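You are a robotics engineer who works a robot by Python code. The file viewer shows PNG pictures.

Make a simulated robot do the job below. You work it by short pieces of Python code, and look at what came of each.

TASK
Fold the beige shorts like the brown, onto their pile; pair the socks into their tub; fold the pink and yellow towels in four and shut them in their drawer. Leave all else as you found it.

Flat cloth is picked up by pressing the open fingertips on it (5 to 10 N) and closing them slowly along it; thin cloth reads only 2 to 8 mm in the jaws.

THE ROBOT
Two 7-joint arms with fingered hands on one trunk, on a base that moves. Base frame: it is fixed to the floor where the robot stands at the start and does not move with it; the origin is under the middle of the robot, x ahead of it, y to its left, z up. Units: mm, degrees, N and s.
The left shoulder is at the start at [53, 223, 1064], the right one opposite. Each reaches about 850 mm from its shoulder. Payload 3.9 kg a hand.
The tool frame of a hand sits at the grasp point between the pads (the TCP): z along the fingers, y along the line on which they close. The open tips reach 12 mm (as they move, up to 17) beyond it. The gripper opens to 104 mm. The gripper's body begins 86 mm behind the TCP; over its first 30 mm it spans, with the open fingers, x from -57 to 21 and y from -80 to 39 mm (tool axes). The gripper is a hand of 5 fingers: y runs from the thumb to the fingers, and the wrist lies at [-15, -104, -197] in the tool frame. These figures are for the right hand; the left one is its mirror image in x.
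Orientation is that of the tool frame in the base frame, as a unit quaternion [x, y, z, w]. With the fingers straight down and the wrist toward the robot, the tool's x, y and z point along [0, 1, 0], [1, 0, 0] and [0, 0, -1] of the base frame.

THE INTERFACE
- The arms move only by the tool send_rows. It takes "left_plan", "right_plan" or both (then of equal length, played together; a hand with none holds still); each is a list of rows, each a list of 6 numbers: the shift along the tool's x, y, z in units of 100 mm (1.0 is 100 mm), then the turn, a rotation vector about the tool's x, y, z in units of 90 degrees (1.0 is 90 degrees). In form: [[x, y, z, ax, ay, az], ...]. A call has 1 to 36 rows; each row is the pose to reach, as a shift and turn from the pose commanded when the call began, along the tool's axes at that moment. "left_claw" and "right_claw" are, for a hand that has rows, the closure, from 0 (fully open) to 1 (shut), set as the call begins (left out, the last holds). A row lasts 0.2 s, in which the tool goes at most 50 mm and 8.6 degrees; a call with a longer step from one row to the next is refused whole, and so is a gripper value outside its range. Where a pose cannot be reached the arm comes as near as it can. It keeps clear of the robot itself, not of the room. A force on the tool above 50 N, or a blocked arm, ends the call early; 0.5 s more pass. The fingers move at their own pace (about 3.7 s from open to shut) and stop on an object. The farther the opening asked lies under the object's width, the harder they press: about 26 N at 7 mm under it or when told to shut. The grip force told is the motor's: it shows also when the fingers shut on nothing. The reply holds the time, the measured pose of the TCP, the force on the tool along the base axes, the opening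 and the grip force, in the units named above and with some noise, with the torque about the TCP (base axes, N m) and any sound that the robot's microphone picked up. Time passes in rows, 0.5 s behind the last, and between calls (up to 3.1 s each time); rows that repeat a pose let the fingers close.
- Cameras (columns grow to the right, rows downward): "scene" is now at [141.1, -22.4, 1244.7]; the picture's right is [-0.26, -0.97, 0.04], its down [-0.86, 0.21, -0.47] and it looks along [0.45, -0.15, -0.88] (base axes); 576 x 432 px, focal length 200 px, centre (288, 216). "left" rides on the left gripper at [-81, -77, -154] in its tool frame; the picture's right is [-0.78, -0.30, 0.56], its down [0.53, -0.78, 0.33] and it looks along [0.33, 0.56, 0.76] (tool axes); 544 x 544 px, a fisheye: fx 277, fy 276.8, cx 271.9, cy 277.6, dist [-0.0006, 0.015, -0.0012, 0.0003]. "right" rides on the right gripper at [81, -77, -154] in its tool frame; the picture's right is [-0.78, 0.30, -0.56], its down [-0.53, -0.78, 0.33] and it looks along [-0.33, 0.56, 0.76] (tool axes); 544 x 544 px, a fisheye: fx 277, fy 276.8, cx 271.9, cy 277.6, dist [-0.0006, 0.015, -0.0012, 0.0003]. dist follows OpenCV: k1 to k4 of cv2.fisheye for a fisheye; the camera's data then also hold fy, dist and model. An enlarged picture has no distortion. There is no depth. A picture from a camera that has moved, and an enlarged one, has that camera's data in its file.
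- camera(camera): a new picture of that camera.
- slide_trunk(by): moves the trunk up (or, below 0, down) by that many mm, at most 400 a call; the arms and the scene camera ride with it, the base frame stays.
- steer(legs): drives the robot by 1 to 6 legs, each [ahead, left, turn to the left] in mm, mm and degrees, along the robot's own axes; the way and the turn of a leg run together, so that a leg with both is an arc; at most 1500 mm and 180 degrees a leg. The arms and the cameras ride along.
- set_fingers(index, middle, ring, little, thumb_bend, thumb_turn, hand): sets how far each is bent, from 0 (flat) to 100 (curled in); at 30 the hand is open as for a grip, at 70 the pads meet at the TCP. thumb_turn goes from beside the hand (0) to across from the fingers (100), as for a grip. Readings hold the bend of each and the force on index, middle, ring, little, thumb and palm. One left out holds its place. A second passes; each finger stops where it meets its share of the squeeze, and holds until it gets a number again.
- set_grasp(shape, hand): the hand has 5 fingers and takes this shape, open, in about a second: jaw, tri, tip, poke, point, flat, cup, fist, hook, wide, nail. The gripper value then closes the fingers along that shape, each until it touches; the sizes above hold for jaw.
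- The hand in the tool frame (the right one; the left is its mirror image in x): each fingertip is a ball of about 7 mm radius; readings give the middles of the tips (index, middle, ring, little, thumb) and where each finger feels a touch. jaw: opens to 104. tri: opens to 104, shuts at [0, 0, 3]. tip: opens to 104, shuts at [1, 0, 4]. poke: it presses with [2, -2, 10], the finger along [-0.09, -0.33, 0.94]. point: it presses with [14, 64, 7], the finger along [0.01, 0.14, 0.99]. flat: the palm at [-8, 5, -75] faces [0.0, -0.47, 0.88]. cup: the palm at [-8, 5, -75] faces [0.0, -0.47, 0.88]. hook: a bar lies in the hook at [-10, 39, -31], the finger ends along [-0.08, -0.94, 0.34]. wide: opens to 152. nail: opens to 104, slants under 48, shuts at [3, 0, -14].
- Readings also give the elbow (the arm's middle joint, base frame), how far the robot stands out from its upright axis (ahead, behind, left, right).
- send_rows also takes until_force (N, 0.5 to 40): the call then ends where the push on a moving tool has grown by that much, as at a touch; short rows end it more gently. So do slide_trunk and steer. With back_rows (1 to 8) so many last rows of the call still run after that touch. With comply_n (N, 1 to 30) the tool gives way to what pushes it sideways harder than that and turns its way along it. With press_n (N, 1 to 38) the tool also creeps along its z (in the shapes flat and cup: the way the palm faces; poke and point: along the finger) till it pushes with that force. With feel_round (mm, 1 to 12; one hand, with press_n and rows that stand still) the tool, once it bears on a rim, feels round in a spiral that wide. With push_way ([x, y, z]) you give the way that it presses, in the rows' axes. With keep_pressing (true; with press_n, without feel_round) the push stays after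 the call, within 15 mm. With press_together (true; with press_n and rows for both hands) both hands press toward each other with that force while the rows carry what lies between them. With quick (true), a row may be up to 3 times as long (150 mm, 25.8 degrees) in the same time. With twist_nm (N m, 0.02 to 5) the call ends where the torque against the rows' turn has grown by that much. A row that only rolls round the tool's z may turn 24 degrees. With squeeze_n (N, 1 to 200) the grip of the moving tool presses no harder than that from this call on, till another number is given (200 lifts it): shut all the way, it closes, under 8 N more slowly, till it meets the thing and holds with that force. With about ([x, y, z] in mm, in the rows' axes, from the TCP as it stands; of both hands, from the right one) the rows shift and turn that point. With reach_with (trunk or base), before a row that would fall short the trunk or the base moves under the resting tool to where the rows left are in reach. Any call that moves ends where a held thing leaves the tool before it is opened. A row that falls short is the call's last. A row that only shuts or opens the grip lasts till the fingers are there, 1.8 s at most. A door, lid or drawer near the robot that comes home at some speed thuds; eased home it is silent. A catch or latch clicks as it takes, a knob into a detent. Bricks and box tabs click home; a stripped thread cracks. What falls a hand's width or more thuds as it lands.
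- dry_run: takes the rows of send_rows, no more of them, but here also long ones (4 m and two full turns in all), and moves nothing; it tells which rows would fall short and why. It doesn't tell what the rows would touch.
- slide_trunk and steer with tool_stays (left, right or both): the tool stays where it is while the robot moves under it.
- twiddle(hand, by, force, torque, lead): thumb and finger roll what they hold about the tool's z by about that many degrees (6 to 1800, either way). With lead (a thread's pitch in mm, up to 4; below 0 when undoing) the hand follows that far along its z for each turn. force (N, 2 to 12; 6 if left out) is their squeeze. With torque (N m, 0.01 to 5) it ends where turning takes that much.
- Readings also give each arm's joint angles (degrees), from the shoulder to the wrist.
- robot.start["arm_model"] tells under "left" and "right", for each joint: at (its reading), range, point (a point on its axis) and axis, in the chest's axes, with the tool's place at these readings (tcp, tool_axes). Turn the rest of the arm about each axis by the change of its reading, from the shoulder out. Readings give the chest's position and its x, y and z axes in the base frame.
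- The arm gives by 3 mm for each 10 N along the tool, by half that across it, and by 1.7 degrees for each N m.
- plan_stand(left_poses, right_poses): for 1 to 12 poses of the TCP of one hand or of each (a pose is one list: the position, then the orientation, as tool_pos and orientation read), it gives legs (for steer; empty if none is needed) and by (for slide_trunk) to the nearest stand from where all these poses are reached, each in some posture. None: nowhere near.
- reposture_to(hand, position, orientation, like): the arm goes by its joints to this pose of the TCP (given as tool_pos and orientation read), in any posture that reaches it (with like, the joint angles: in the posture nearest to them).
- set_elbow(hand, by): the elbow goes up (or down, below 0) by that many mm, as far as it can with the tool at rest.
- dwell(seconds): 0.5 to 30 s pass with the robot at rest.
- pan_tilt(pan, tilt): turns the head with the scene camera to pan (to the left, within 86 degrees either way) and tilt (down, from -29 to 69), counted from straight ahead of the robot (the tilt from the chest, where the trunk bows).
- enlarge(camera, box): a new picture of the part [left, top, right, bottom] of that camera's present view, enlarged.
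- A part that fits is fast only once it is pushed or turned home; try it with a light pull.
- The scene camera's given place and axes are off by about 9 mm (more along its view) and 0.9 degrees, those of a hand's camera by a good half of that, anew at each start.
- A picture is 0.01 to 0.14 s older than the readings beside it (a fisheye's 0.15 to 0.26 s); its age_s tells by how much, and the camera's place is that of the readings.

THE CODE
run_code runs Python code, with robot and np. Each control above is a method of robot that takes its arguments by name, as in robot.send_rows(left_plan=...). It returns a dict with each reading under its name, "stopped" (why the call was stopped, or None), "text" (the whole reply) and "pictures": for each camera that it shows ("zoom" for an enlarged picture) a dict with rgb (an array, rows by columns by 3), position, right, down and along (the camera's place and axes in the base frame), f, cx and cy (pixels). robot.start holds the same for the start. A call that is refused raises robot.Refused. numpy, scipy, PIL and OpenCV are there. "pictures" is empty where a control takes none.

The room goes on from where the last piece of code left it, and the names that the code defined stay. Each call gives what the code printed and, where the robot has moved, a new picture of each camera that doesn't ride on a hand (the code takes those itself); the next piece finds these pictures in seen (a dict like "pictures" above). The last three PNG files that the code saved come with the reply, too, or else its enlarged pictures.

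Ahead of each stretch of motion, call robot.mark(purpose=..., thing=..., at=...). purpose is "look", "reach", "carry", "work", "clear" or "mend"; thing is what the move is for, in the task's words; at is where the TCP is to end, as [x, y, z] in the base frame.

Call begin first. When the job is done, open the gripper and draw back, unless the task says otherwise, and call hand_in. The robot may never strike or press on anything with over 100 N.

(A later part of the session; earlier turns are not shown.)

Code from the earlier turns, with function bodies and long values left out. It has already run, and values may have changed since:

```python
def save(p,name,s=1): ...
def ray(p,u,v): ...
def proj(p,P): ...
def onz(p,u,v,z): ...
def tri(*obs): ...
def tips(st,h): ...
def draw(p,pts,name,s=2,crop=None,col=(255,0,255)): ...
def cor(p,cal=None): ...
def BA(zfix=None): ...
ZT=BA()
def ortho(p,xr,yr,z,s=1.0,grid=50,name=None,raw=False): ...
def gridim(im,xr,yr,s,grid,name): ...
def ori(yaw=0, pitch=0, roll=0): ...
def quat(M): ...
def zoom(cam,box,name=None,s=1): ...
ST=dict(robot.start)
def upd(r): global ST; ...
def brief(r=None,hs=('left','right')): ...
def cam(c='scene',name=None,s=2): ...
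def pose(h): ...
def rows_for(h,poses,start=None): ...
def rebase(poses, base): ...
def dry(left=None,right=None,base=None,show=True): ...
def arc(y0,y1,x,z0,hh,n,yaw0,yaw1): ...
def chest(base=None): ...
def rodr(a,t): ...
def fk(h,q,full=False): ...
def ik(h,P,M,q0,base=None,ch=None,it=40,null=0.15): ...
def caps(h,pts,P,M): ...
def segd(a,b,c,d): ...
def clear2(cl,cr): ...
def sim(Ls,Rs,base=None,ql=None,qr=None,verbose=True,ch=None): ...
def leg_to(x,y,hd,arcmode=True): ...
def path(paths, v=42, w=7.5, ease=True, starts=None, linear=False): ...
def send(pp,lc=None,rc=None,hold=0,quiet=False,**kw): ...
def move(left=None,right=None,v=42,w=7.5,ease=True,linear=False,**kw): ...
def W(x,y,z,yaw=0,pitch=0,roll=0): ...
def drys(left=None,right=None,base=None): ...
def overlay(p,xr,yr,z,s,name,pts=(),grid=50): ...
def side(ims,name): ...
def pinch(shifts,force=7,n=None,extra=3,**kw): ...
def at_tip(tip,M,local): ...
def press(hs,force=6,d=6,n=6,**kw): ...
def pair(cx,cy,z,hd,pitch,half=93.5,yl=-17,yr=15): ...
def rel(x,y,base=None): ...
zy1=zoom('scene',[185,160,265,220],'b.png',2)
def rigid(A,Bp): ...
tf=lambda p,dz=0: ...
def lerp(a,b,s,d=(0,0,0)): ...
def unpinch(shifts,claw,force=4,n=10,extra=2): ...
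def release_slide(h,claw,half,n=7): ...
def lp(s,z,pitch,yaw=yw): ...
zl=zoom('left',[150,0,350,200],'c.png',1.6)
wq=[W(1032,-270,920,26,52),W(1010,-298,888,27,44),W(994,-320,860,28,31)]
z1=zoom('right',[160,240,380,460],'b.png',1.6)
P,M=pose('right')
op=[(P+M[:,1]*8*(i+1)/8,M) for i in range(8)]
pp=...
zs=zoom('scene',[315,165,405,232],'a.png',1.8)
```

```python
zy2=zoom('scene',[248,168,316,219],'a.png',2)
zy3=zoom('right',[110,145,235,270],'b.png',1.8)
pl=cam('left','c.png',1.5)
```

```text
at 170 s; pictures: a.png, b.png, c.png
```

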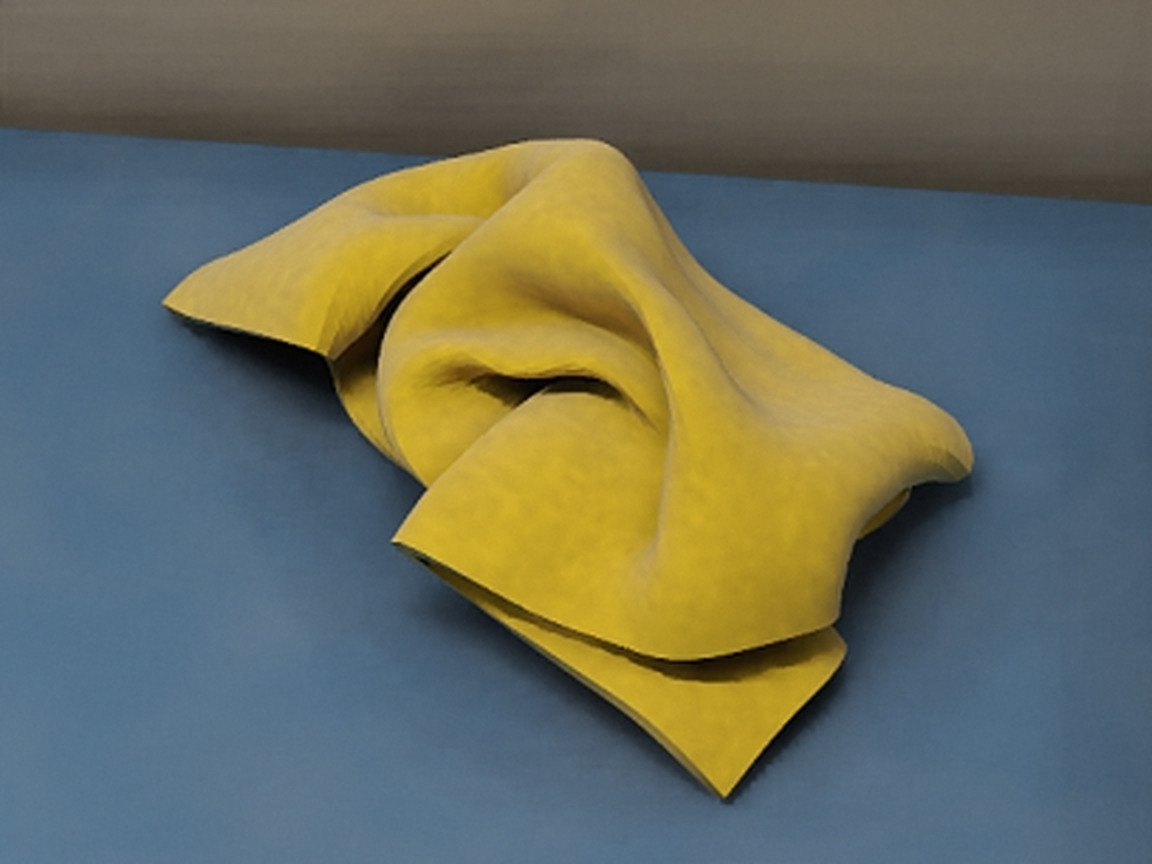

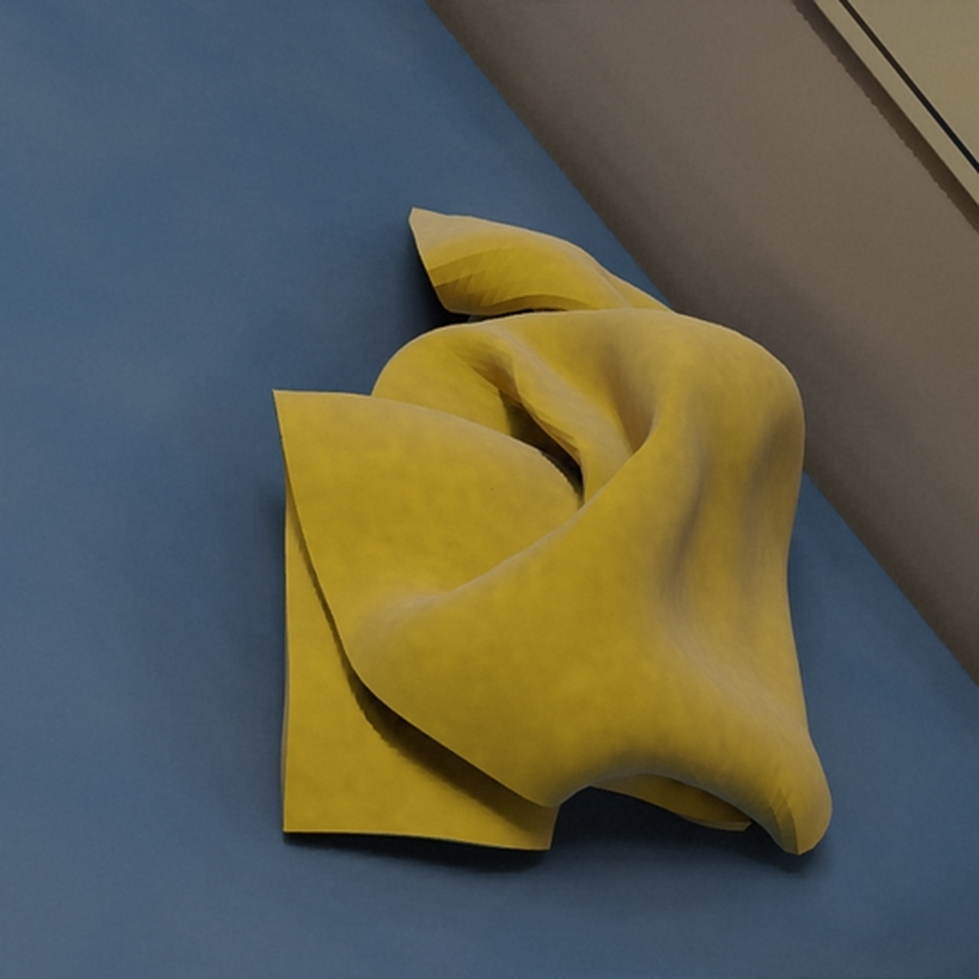

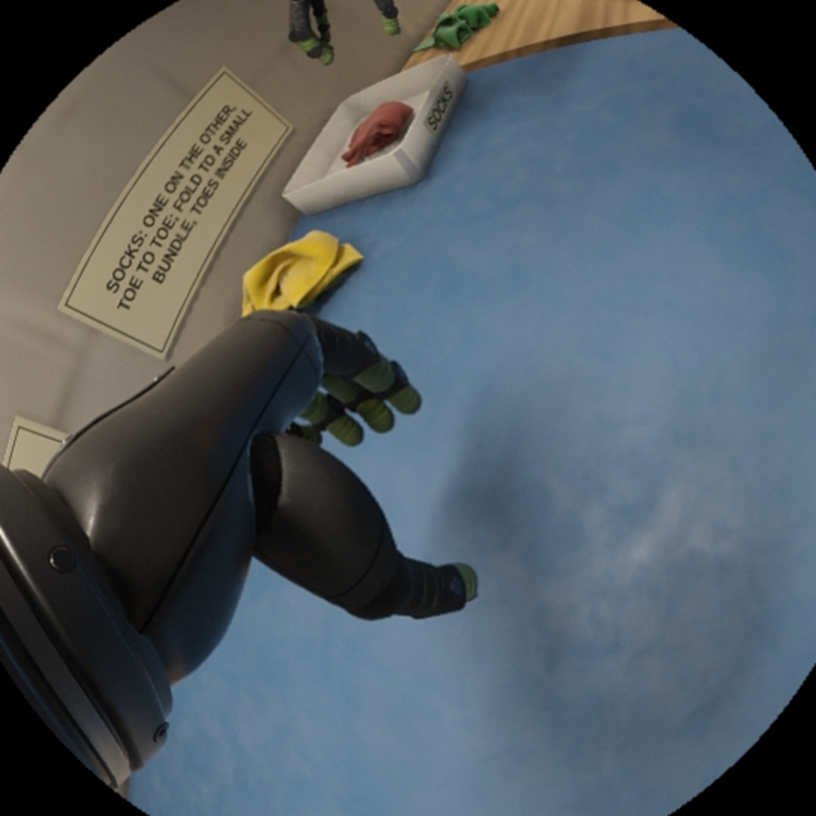

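```python
for n,a,b,c in(('corner near',(724,797),(284,832),(839,570)),('apex',(392,541),(274,391),(521,427)),('left tip',(163,303),(413,208),(291,299)),('left2',(329,357),(447,312),(443,304)),('r1',(846,647),(551,849),(911,440)),('r2',(836,623),(555,806),(893,416)),('rb',(968,474),(800,853),(978,296))):
    print(n,tri((cor(zy2),a[0]/2,a[1]/2),(cor(zy3),b[0]/1.8,b[1]/1.8),(cor(zy1),c[0]/2,c[1]/2)))
z=zoom('left',[205,45,300,140],'a.png',1.6)
z=zoom('left',[150,135,255,240],'b.png',1.6)
```

```text
corner near (array([923.4, -52.5, 822. ]), [0.6, 0.5, 0.1])
apex (array([971.7,  32.7, 851.1]), [0.2, 0.0, 0.2])
left tip (array([1078.2,  112.3,  820.2]), [0.3, 0.2, 0.1])
left2 (array([1042.7,   59.5,  839.9]), [0.7, 0.5, 0.8])
r1 (array([974.3, -78.3, 821. ]), [0.2, 0.2, 0.1])
r2 (array([970.4, -75.1, 835.8]), [0.9, 0.6, 0.4])
rb (array([1036.1, -105.6,  820.6]), [0.5, 0.1, 0.5])
at 170 s; pictures: a.png, b.png
```

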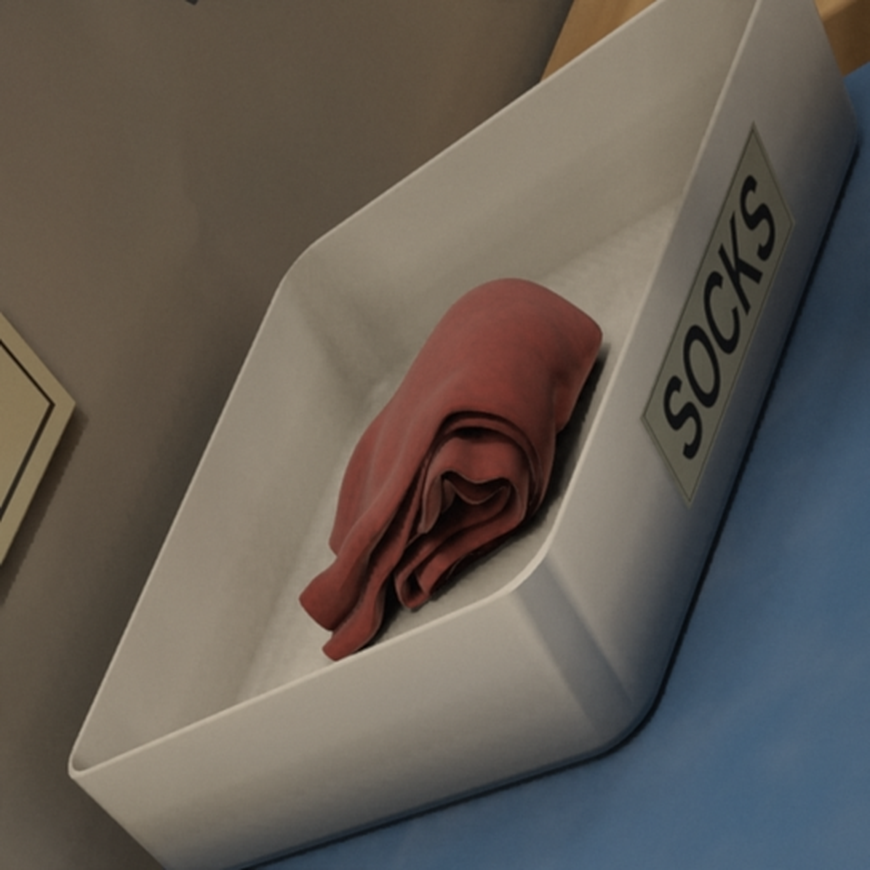

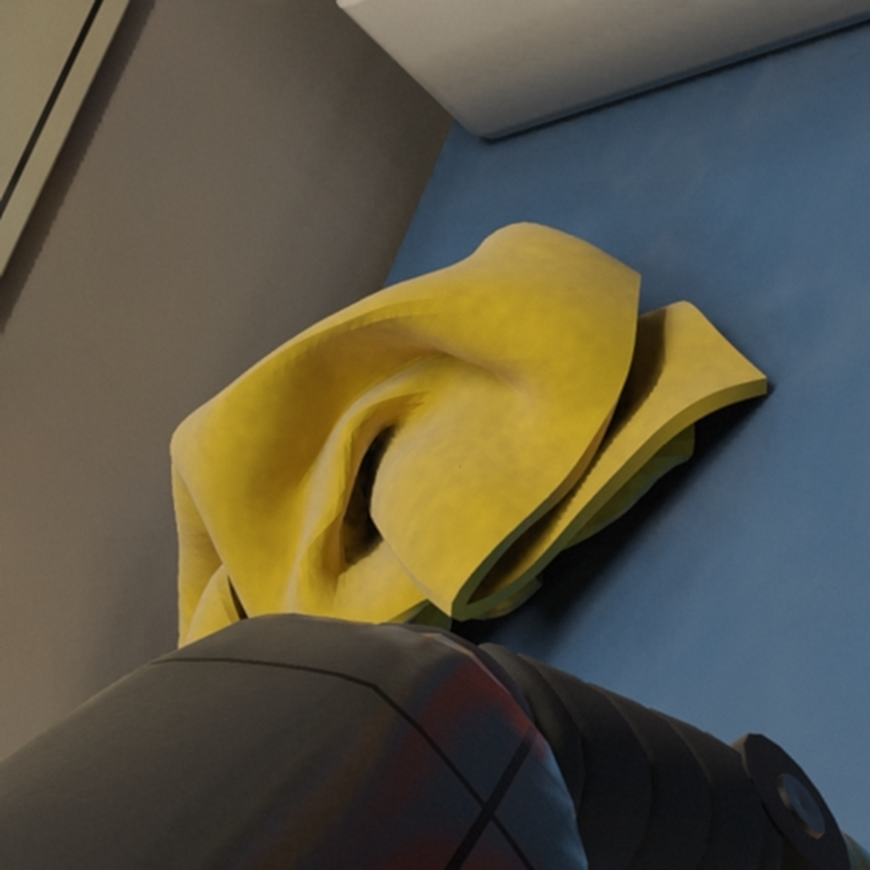

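```python
def curve3d(pa,A,sa,pb,Bp,sb):
    a=cor(pa); b=cor(pb); Bp=np.array(Bp,float)
    t=np.linspace(0,len(Bp)-1,300); Bq=np.stack([np.interp(t,range(len(Bp)),Bp[:,j]) for j in(0,1)],-1)
    out=[]
    for u,v in A:
        best=min((tri((a,u/sa,v/sa),(b,x/sb,y/sb)) for x,y in Bq),key=lambda r:r[1][0])
        out.append(best); print((u,v),best)
    return out
print('top'); _=curve3d(zy2,[(480,587),(560,627),(620,650),(680,660),(760,645)],2,zy3,[(274,391),(285,470),(310,565),(340,640),(360,680),(420,730),(555,806)],1.8)
print('low'); _=curve3d(zy2,[(500,620),(580,675),(650,730),(690,770)],2,zy3,[(286,490),(286,600),(287,700),(284,832)],1.8)
```

```text
top
(480, 587) (array([958.5,   9.7, 851.8]), [0.0, 0.0])
(560, 627) (array([951.9, -10.2, 847.1]), [0.0, 0.0])
(620, 650) (array([948.5, -24.9, 844.4]), [0.0, 0.0])
(680, 660) (array([938.9, -40.1, 853.9]), [0.0, 0.0])
(760, 645) (array([907.2, -60.1, 899.1]), [0.0, 0.0])
low
(500, 620) (array([958.5,   5.3, 840.2]), [0.0, 0.0])
(580, 675) (array([944.2, -15.7, 839.1]), [0.0, 0.0])
(650, 730) (array([933.3, -33.6, 833.9]), [0.1, 0.1])
(690, 770) (array([928.1, -43.7, 826.4]), [0.1, 0.1])
at 170 s; pictures: none, as the robot has not moved
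```

```python
Mc=ori(17,20)
g0=at_tip([930,-50,848],Mc,[0,-9,3])
wp=[W(890,-75,920,18,18),g0]
drys(None,wp); print(sim([pose('left')]*2,wp))
robot.mark(purpose="reach", thing="yellow towel, near corner", at=g0[0].round().tolist())
r=move(right=wp,rc=0.96,v=30,hold=2)
print(tips(ST,'right').round(1))
pr=cam('right'); z=zoom('right',[170,230,350,410],'a.png',1.7); zs=zoom('scene',[248,168,328,228],'b.png',1.8); zl=zoom('left',[150,125,270,245],'c.png',1.6)
```

```text
every row is in reach
0 l e0 q[52, 79, -75, 129, 74, -41, -5] el[379, 465, 1219] r e0 q[51, 30, -75, 102, 7, -63, 68] el[640, -424, 1081]  clr 180
1 l e0 q[40, 78, -61, 129, 74, -43, -6] el[374, 463, 1206] r e0 q[39, 17, -61, 81, -4, -50, 58] el[610, -359, 1022]  clr 164
(np.float64(0.0), np.float64(15.4), np.float64(164.0))
t 172.9 stopped None base [361.1, -82.1, 6.0] chest [333.6, -84.7, 1263.7]
  right [937.6, -47.6, 852.8] F [-0.2, 0.0, 0.1] gap 4.4 grip 0.1 ff [0.1, 0.0, 0.1, 0.0, 0.0, 0.1] q [72, 19, -112, 81, 5, -50, 102]
   ['left_mean force: [-0.34, 0.1, 0.41]', 'right_mean force: [0.0, 0.2, -0.06]', "right joints allow a turn about the tool's z of: [120.0, -130.0]"]
[[945.  -38.7 851.9]
 [951.2 -55.  853.1]
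 [954.1 -69.9 856.5]
 [957.2 -86.9 868.8]
 [930.1 -50.2 846.2]]
at 173 s; pictures: scene, a.png, b.png, c.png
```

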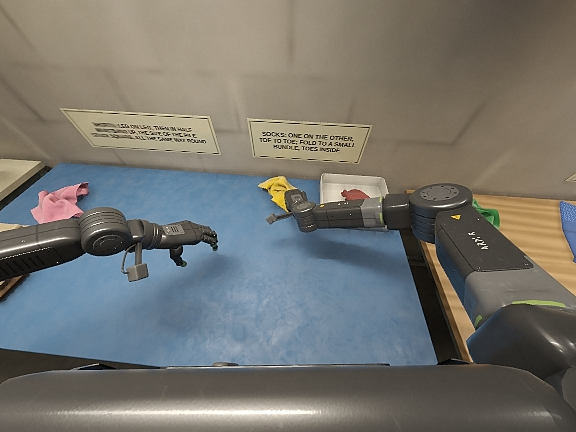

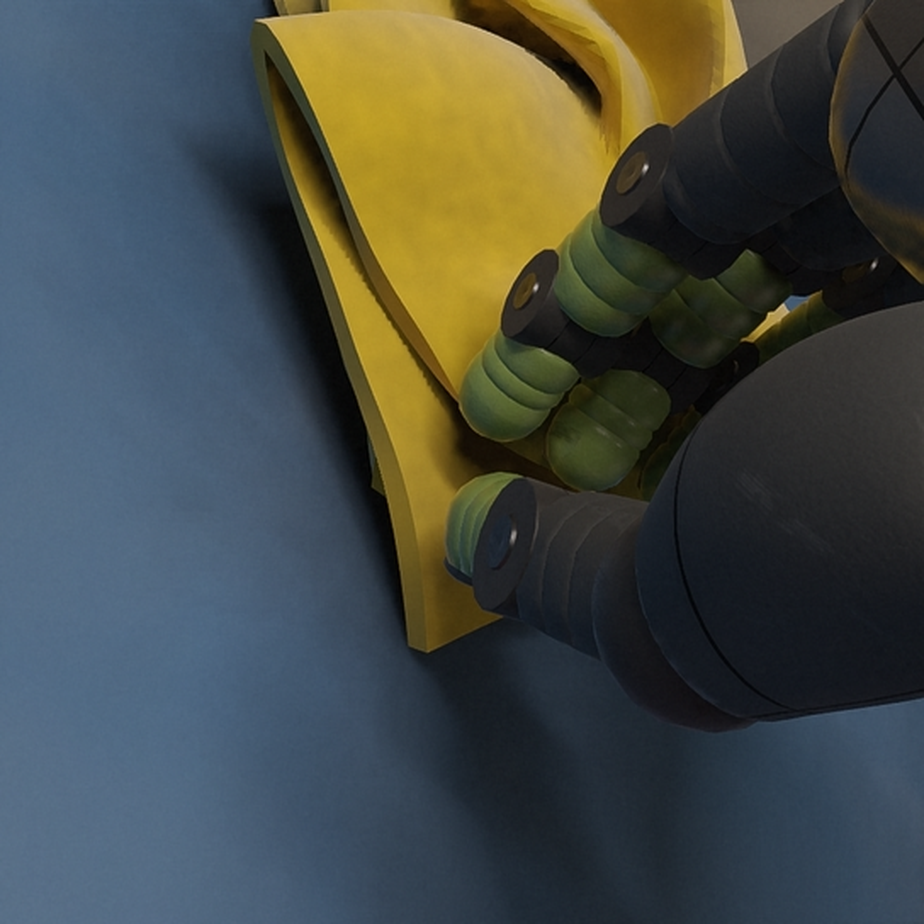

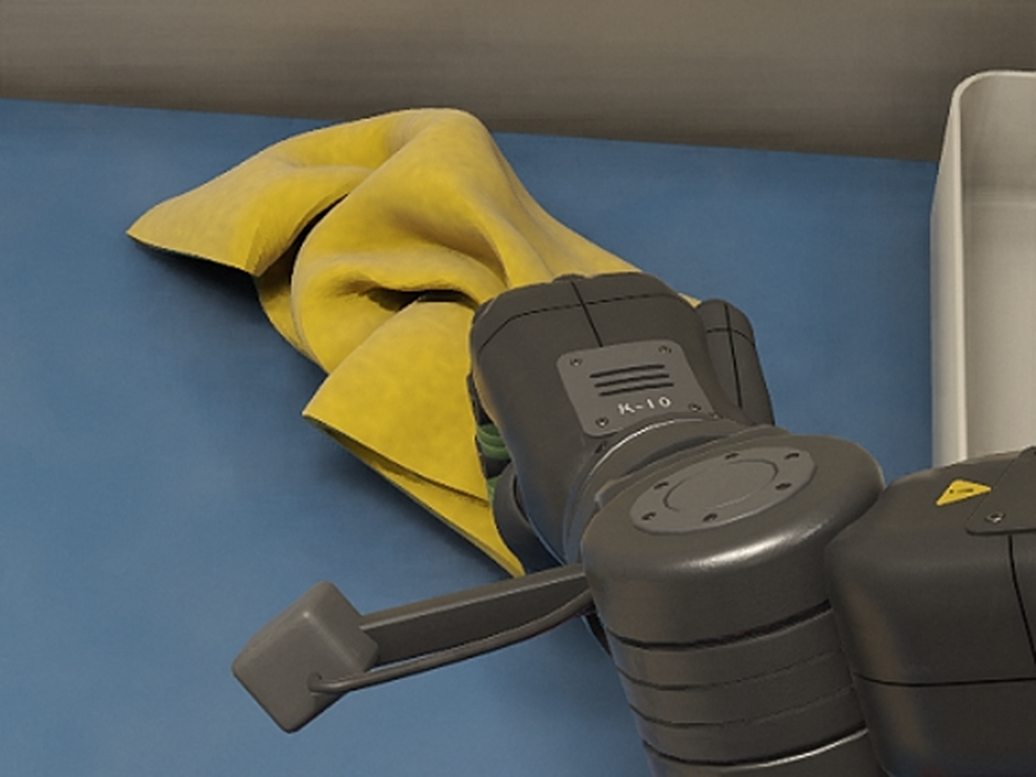

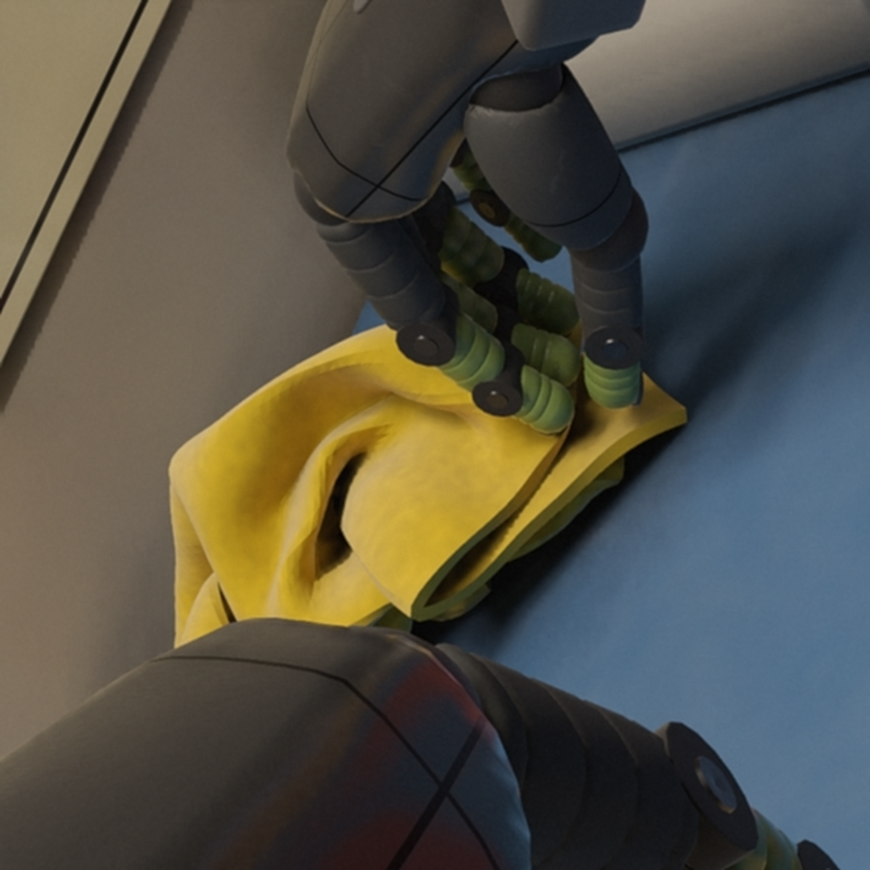

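```python
dg=np.array([np.cos(np.radians(17)),np.sin(np.radians(17)),0]); A=np.array([923.4,-52.5,0])
def th(s,z,pitch,gap): return at_tip(A+dg*s+[0,0,z],ori(17,pitch),[0,-(gap/2+7),3])
robot.mark(purpose="work", thing="yellow towel: free and pinch the corner", at=[945,-46,838])
pp=path({'right':[th(-6,843,20,4),th(-3,835,20,4),th(6,833,20,4),th(6,830,20,4)]},v=6)['right']
r=send({'right':pp},quiet=True)
pp=[th(6,830,20-8*(i+1)/6,4+28*(i+1)/6) for i in range(6)]
r=send({'right':pp},rc=0.69)
print(tips(ST,'right').round(1))
z=zoom('right',[170,230,350,410],'a.png',1.7); zl=zoom('left',[150,125,270,245],'c.png',1.6)
```

```text
t 177.4 stopped None base [361.1, -82.0, 6.0] chest [333.8, -84.5, 1262.8]
  right [950.3, -45.0, 838.0] F [-0.5, 0.2, 0.1] gap 34.4 grip 0.1 ff [0.0, 0.0, 0.1, 0.1, 0.0, 0.0] q [74, 15, -114, 73, 20, -43, 95]
   ["right joints allow a turn about the tool's z of: [90.0, -90.0]"]
[[970.8 -32.3 838.8]
 [976.4 -49.2 839.8]
 [979.8 -64.7 842. ]
 [983.8 -79.4 855.3]
 [928.5 -51.7 830. ]]
at 177 s; pictures: scene, a.png, c.png
```

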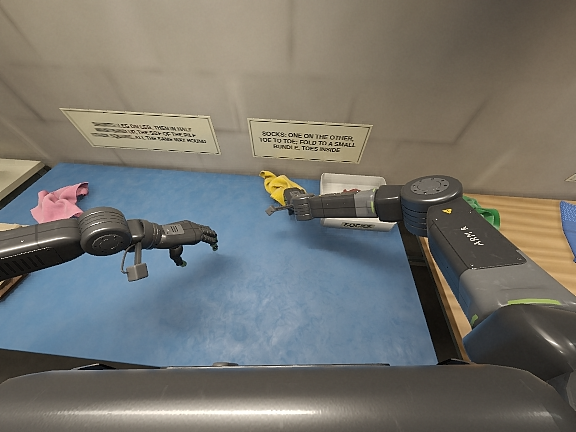

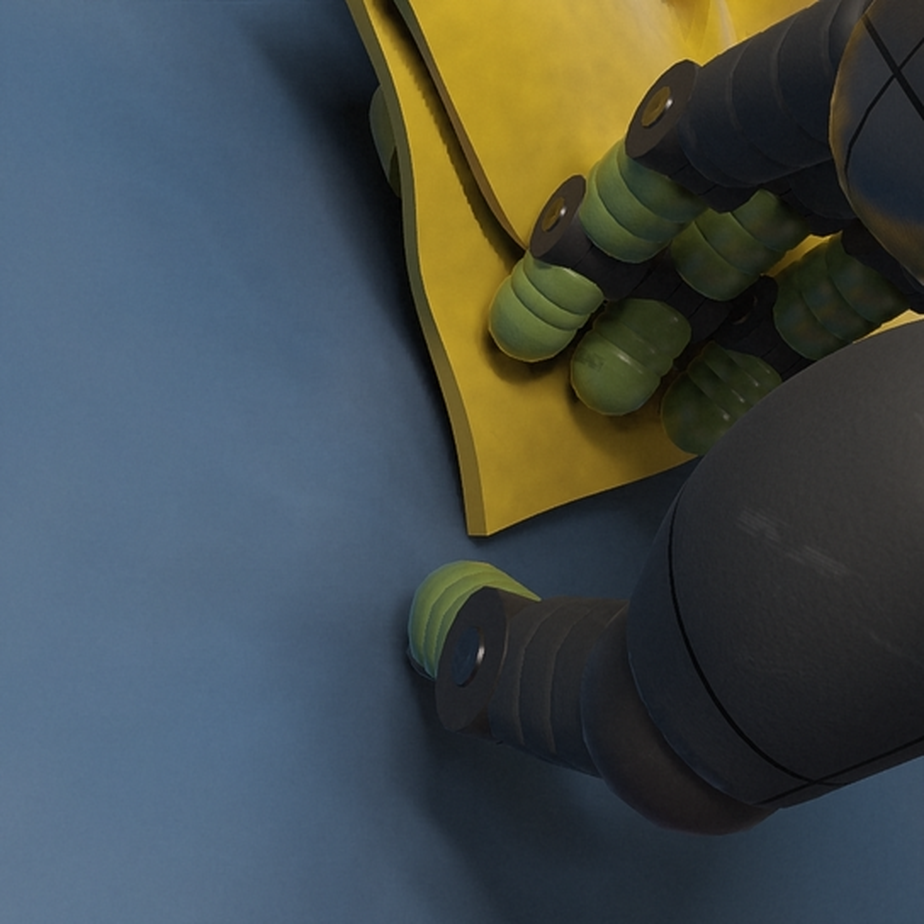

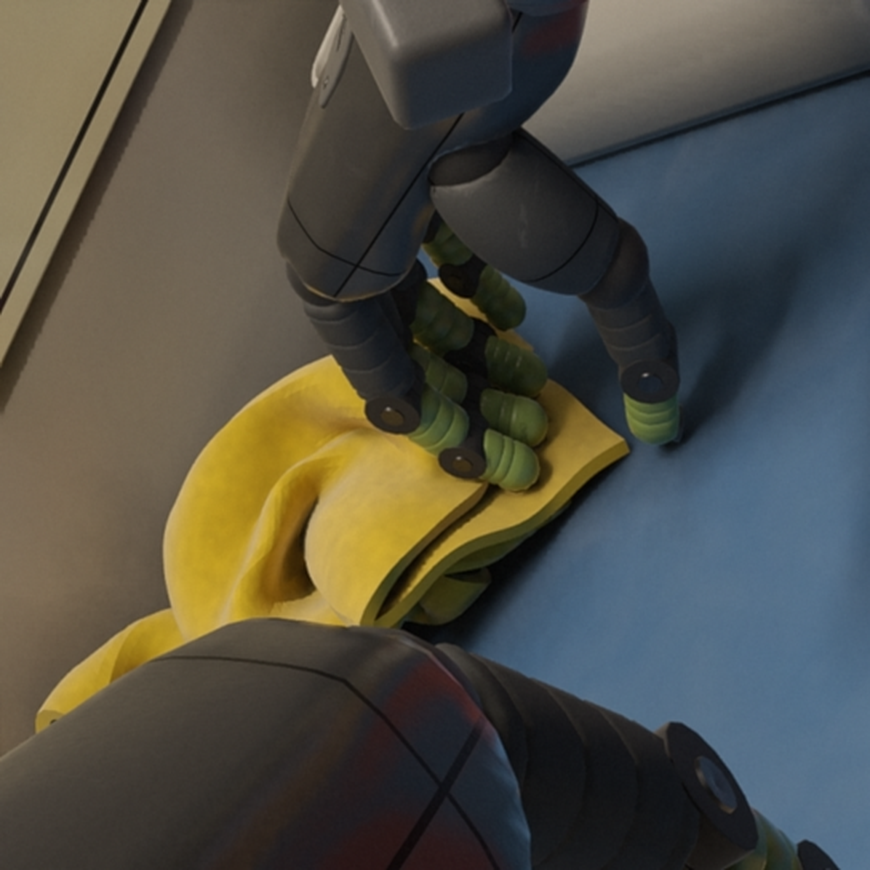

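```python
print('tip top',tri((cor(z),487/1.7,533/1.7),(cor(zl),625/1.6,441/1.6)))
print('tip bot',tri((cor(z),470/1.7,534/1.7),(cor(zl),629/1.6,454/1.6)))
print('thumb',tri((cor(z),470/1.7,622/1.7),(cor(zl),654/1.6,420/1.6)))
print('index',tri((cor(z),538/1.7,315/1.7),(cor(zl),514/1.6,465/1.6)))
```

```text
tip top (array([945.3, -46.3, 825.6]), [1.4, 1.4])
tip bot (array([946.9, -45.3, 821.2]), [1.8, 1.8])
thumb (array([928. , -48.4, 830.7]), [2.0, 2.0])
index (array([973.6, -30.9, 839.3]), [1.7, 1.7])
at 177 s; pictures: none, as the robot has not moved
```

```python
A=np.array([946,-46,0.])
robot.mark(purpose="work", thing="yellow towel: pinch the corner", at=[953,-44,835])
r=move(right=[th(-13,828,6,34)],v=6,quiet=True)
P,M=pose('right')
r=send({'right':[(P+[0,0,-1],M)]*3},press_n=5,rc=0.69)
r=pinch({'right':[0,0,0]},force=6)
print(r['right_fingertips'])
z=zoom('right',[170,230,350,410],'a.png',1.5); zl=zoom('left',[150,125,270,245],'b.png',1.5)
```

```text
t 179.0 stopped None base [361.1, -82.1, 6.0] chest [332.7, -84.7, 1263.9]
  right [956.1, -43.0, 835.3] F [-1.8, -0.4, 5.4] gap 33.0 grip 0.0 ff [0.1, 0.0, 0.0, 0.0, 0.0, 0.1] q [77, 12, -117, 67, 36, -39, 85]
   ['left_mean force: [-0.4, -0.1, 0.25]', 'right_mean force: [-1.76, -0.61, 5.75]', "right joints allow a turn about the tool's z of: [70.0, -30.0]"]
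t 182.8 stopped None base [361.1, -82.0, 6.0] chest [333.0, -84.8, 1264.0]
  right [957.0, -43.3, 835.6] F [-0.1, -1.3, 5.9] gap 0.0 grip 25.9 ff [0.0, 0.0, 0.0, 0.1, 0.0, 0.0] q [77, 12, -117, 67, 36, -39, 85]
   ['left_mean force: [-0.44, -0.1, 0.33]', 'right_mean force: [-0.11, -1.13, 5.95]', "right joints allow a turn about the tool's z of: [70.0, -30.0]"]
[[8.0, 2.6, 3.4], [-8.0, 2.0, 4.5], [-26.7, 0.2, 1.5], [-41.7, 2.3, -13.5], [1.0, 0.4, 2.0]]
at 183 s; pictures: scene, a.png, b.png
```

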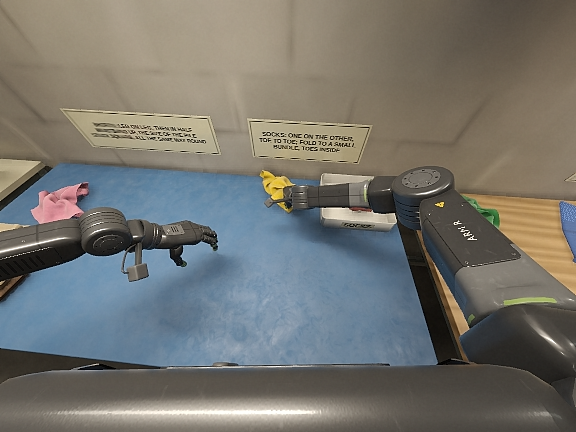

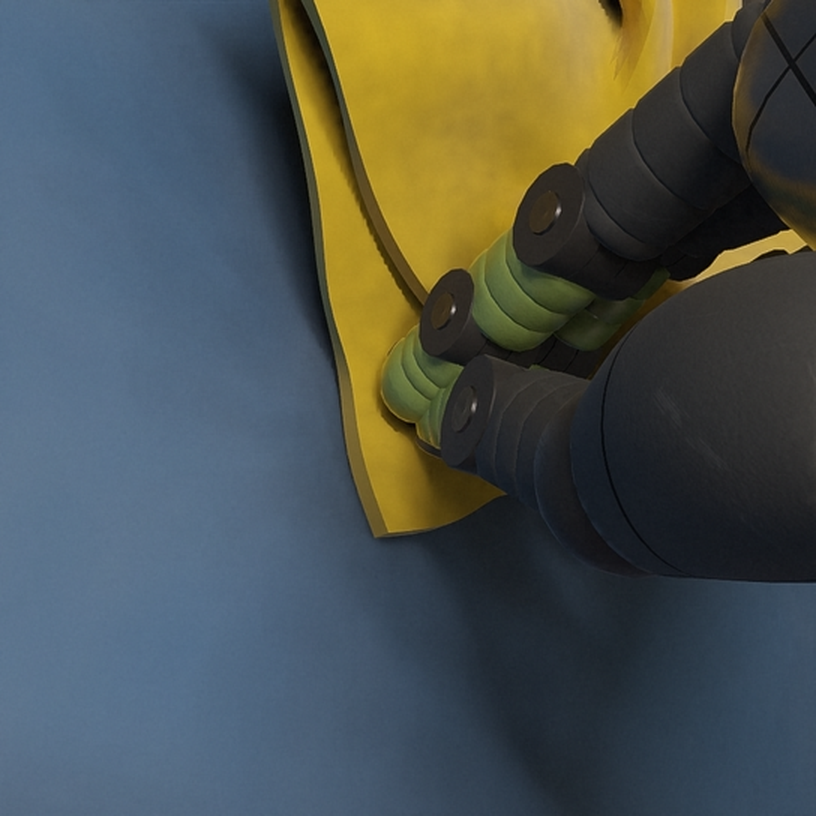

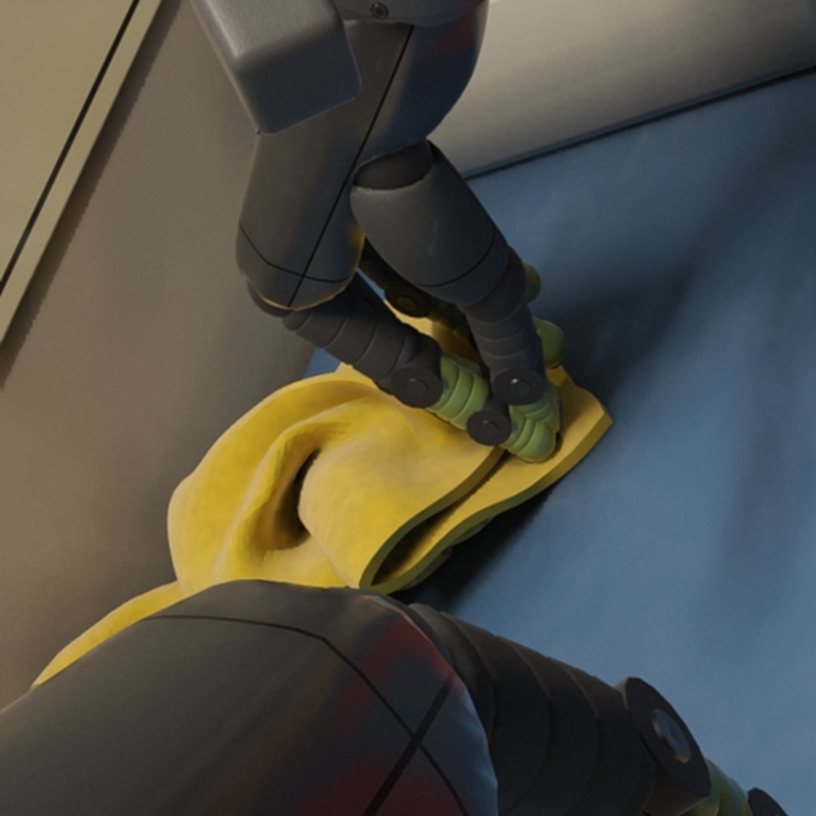

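```python
robot.mark(purpose="work", thing="yellow towel: draw the corner out", at=[770,-43,835])
P,M=pose('right')
pp=path({'right':[(P+[-190,0,0],M)]},v=16)
drys(None,pp['right'])
r=send(pp,press_n=3,push_way=(M.T@[0,0,-1]).tolist())
z=zoom('right',[100,130,400,430],'a.png',1.5); zl=cam('left','b.png',1.5); zs=zoom('scene',[228,180,348,270],'c.png',1.8)
```

```text
every row is in reach
t 186.1 stopped None base [361.1, -82.0, 6.0] chest [333.0, -84.6, 1264.0]
  right [766.5, -43.1, 833.7] F [0.9, 0.0, 3.6] gap 0.0 grip 26.5 ff [0.1, 0.0, 0.1, 0.0, 0.0, 0.0] q [69, 20, -114, 106, 14, -71, 102]
   ["right joints allow a turn about the tool's z of: [110.0, -360.0]"]
at 186 s; pictures: scene, a.png, b.png, c.png
```

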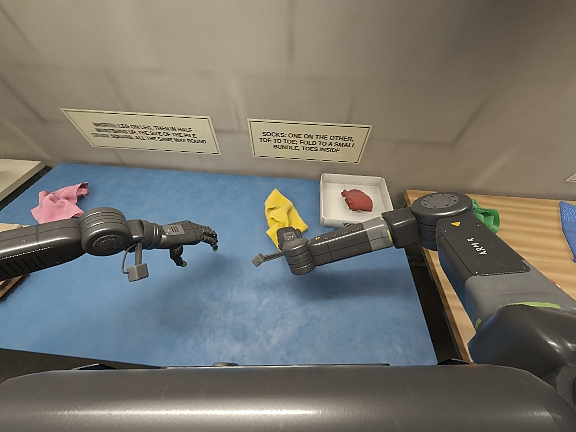

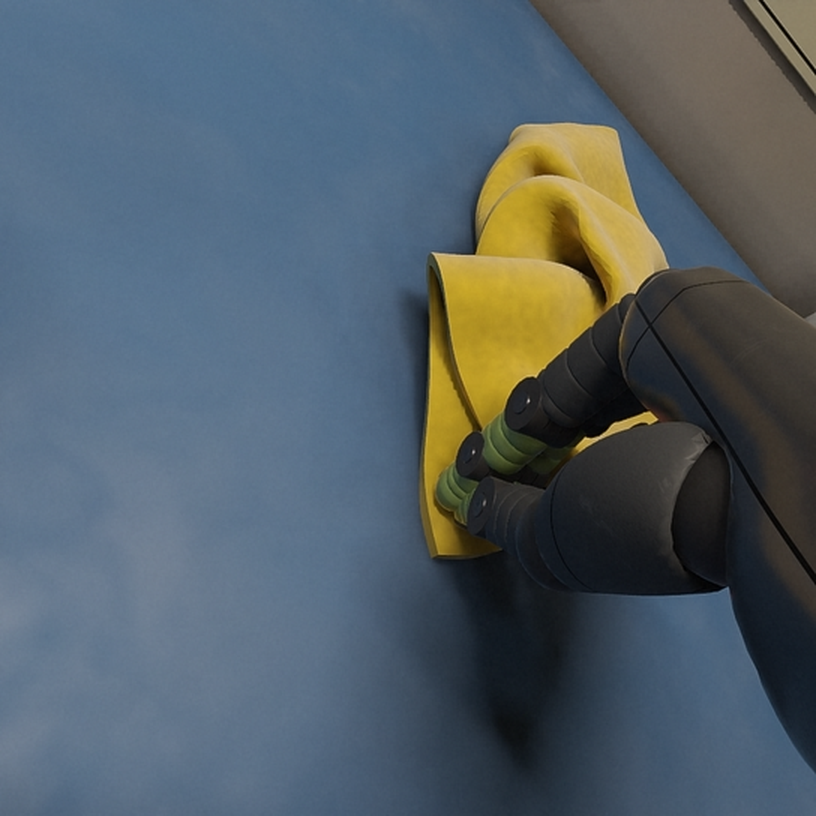

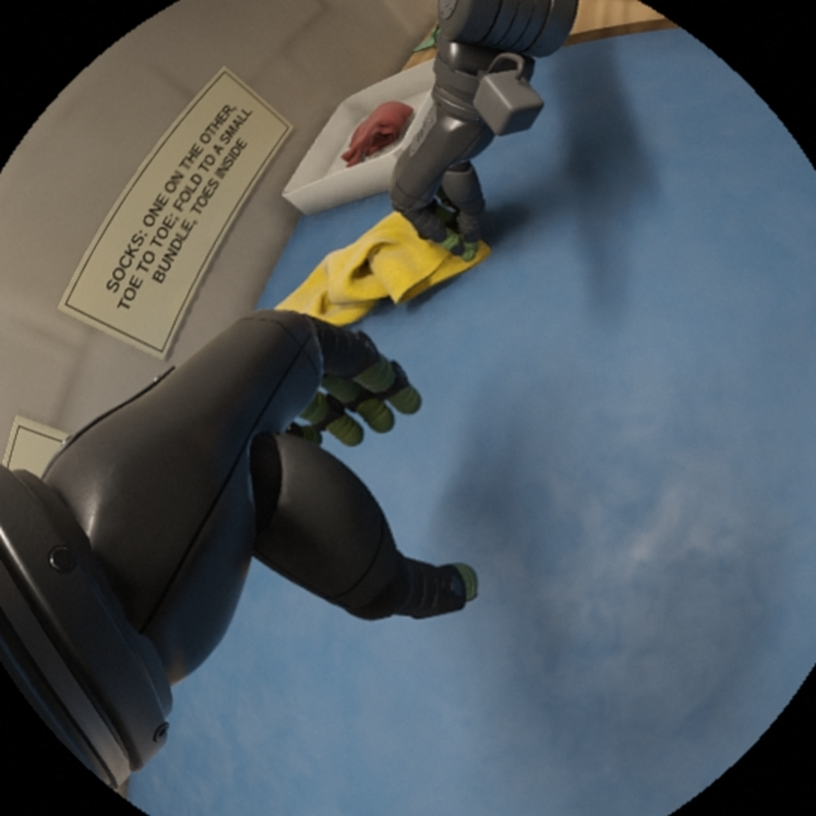

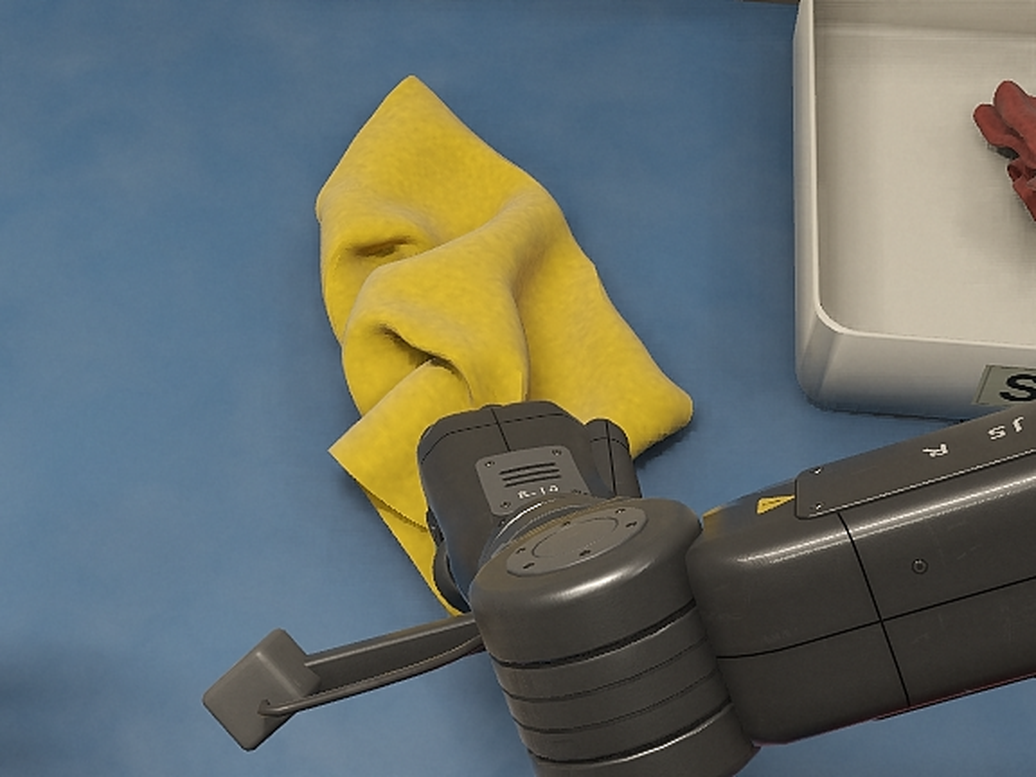

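```python
P,M=pose('right')
pp=path({'right':[(np.array([650,-85,P[2]]),ori(32,6))]},v=18)
drys(None,pp['right'])
robot.mark(purpose="work", thing="yellow towel: draw it nearer", at=[650,-85,835])
r=send(pp,press_n=3,push_way=(M.T@[0,0,-1]).tolist())
zs=zoom('scene',[228,190,348,280],'c.png',1.8); ortho(zs,(600,1020),(-200,160),ZT+5,2,50,'a.png')
z=zoom('right',[150,100,400,350],'b.png',1.5)
```

```text
every row is in reach
t 188.5 stopped None base [361.1, -82.1, 6.0] chest [332.7, -84.9, 1264.0]
  right [648.6, -84.4, 833.6] F [0.7, 0.7, 3.1] gap 0.0 grip 25.6 ff [0.0, 0.0, 0.0, 0.0, 0.1, 0.1] q [64, 30, -121, 126, -2, -74, 99]
   ["right joints allow a turn about the tool's z of: [80.0, -340.0]"]
at 188 s; pictures: scene, c.png, a.png, b.png
```

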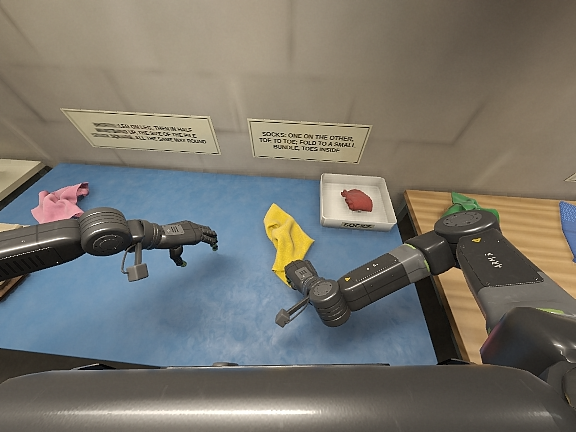

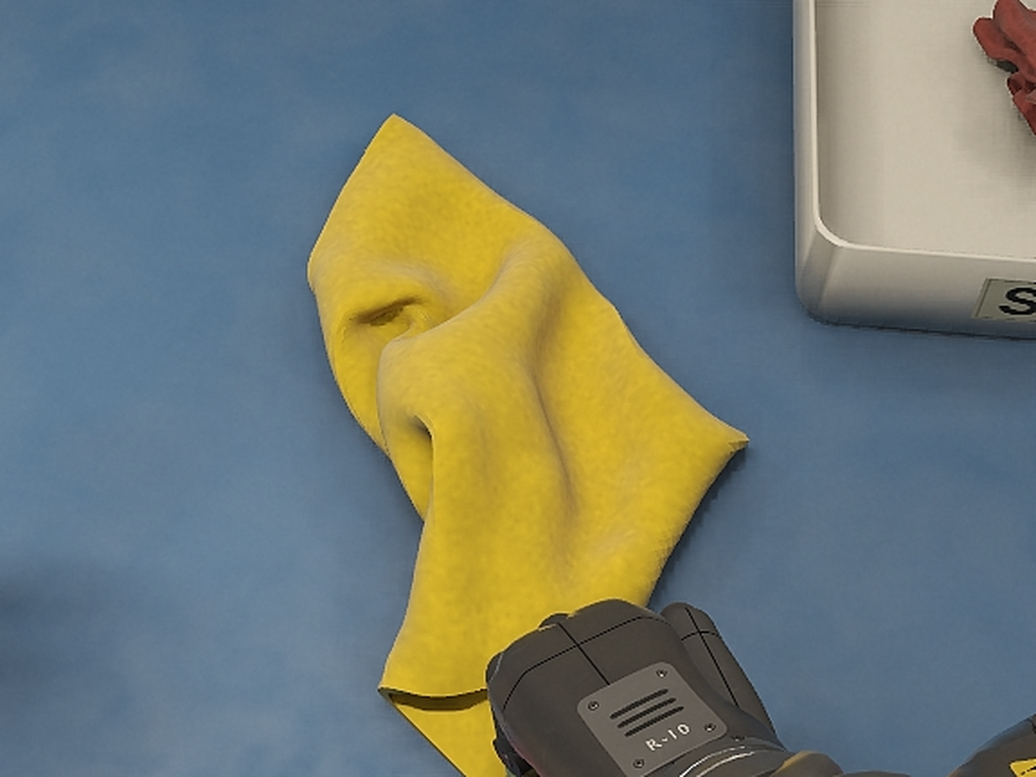

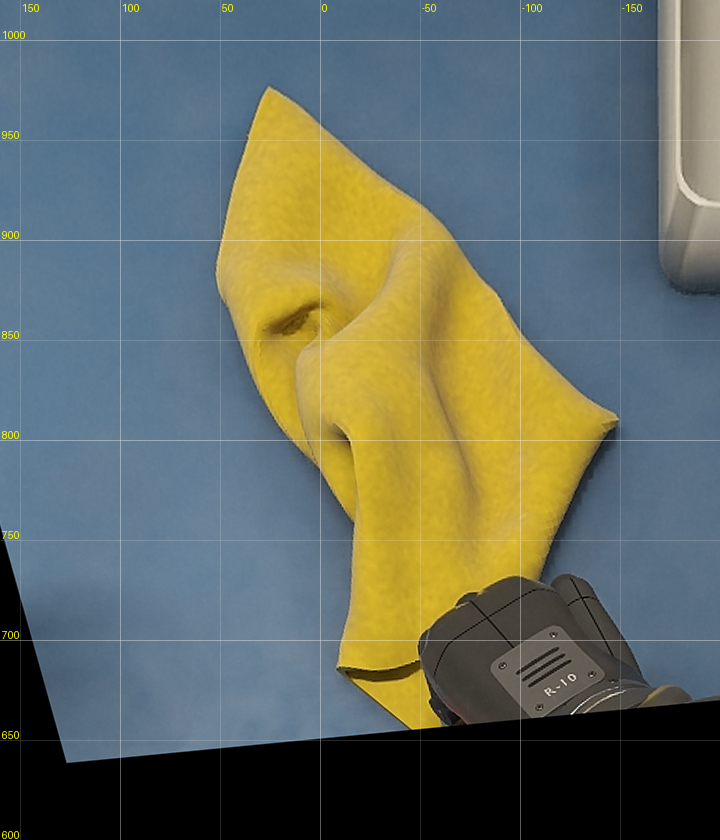

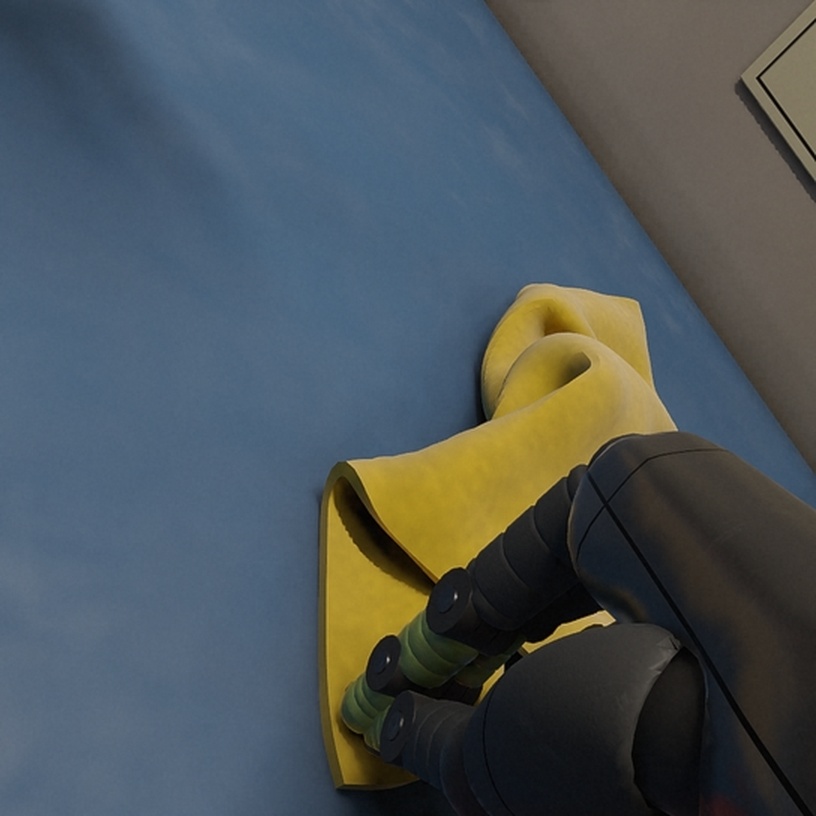

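```python
robot.mark(purpose="reach", thing="yellow towel, near corner", at=[655,-80,872])
P,M=pose('right')
r=move(right=[W(650,-84,872,38,0)],rc=0.54,v=10,hold=3)
z=zoom('right',[130,180,380,430],'b.png',1.6)
zs=zoom('scene',[248,235,338,303],'c.png',1.8); zl=zoom('left',[300,110,420,230],'a.png',1.5)
```

```text
t 190.3 stopped None base [361.1, -82.1, 6.0] chest [332.9, -85.1, 1263.3]
  right [650.2, -84.3, 870.5] F [-0.4, 0.2, -0.3] gap 47.0 grip 0.1 ff [0.1, 0.0, 0.0, 0.1, 0.0, 0.0] q [73, 31, -119, 130, 14, -68, 91]
   ['left_mean force: [-0.41, -0.24, 0.27]', 'right_mean force: [-0.54, 0.05, -0.26]', "right joints allow a turn about the tool's z of: [90.0, -60.0]"]
at 190 s; pictures: scene, b.png, c.png, a.png
```

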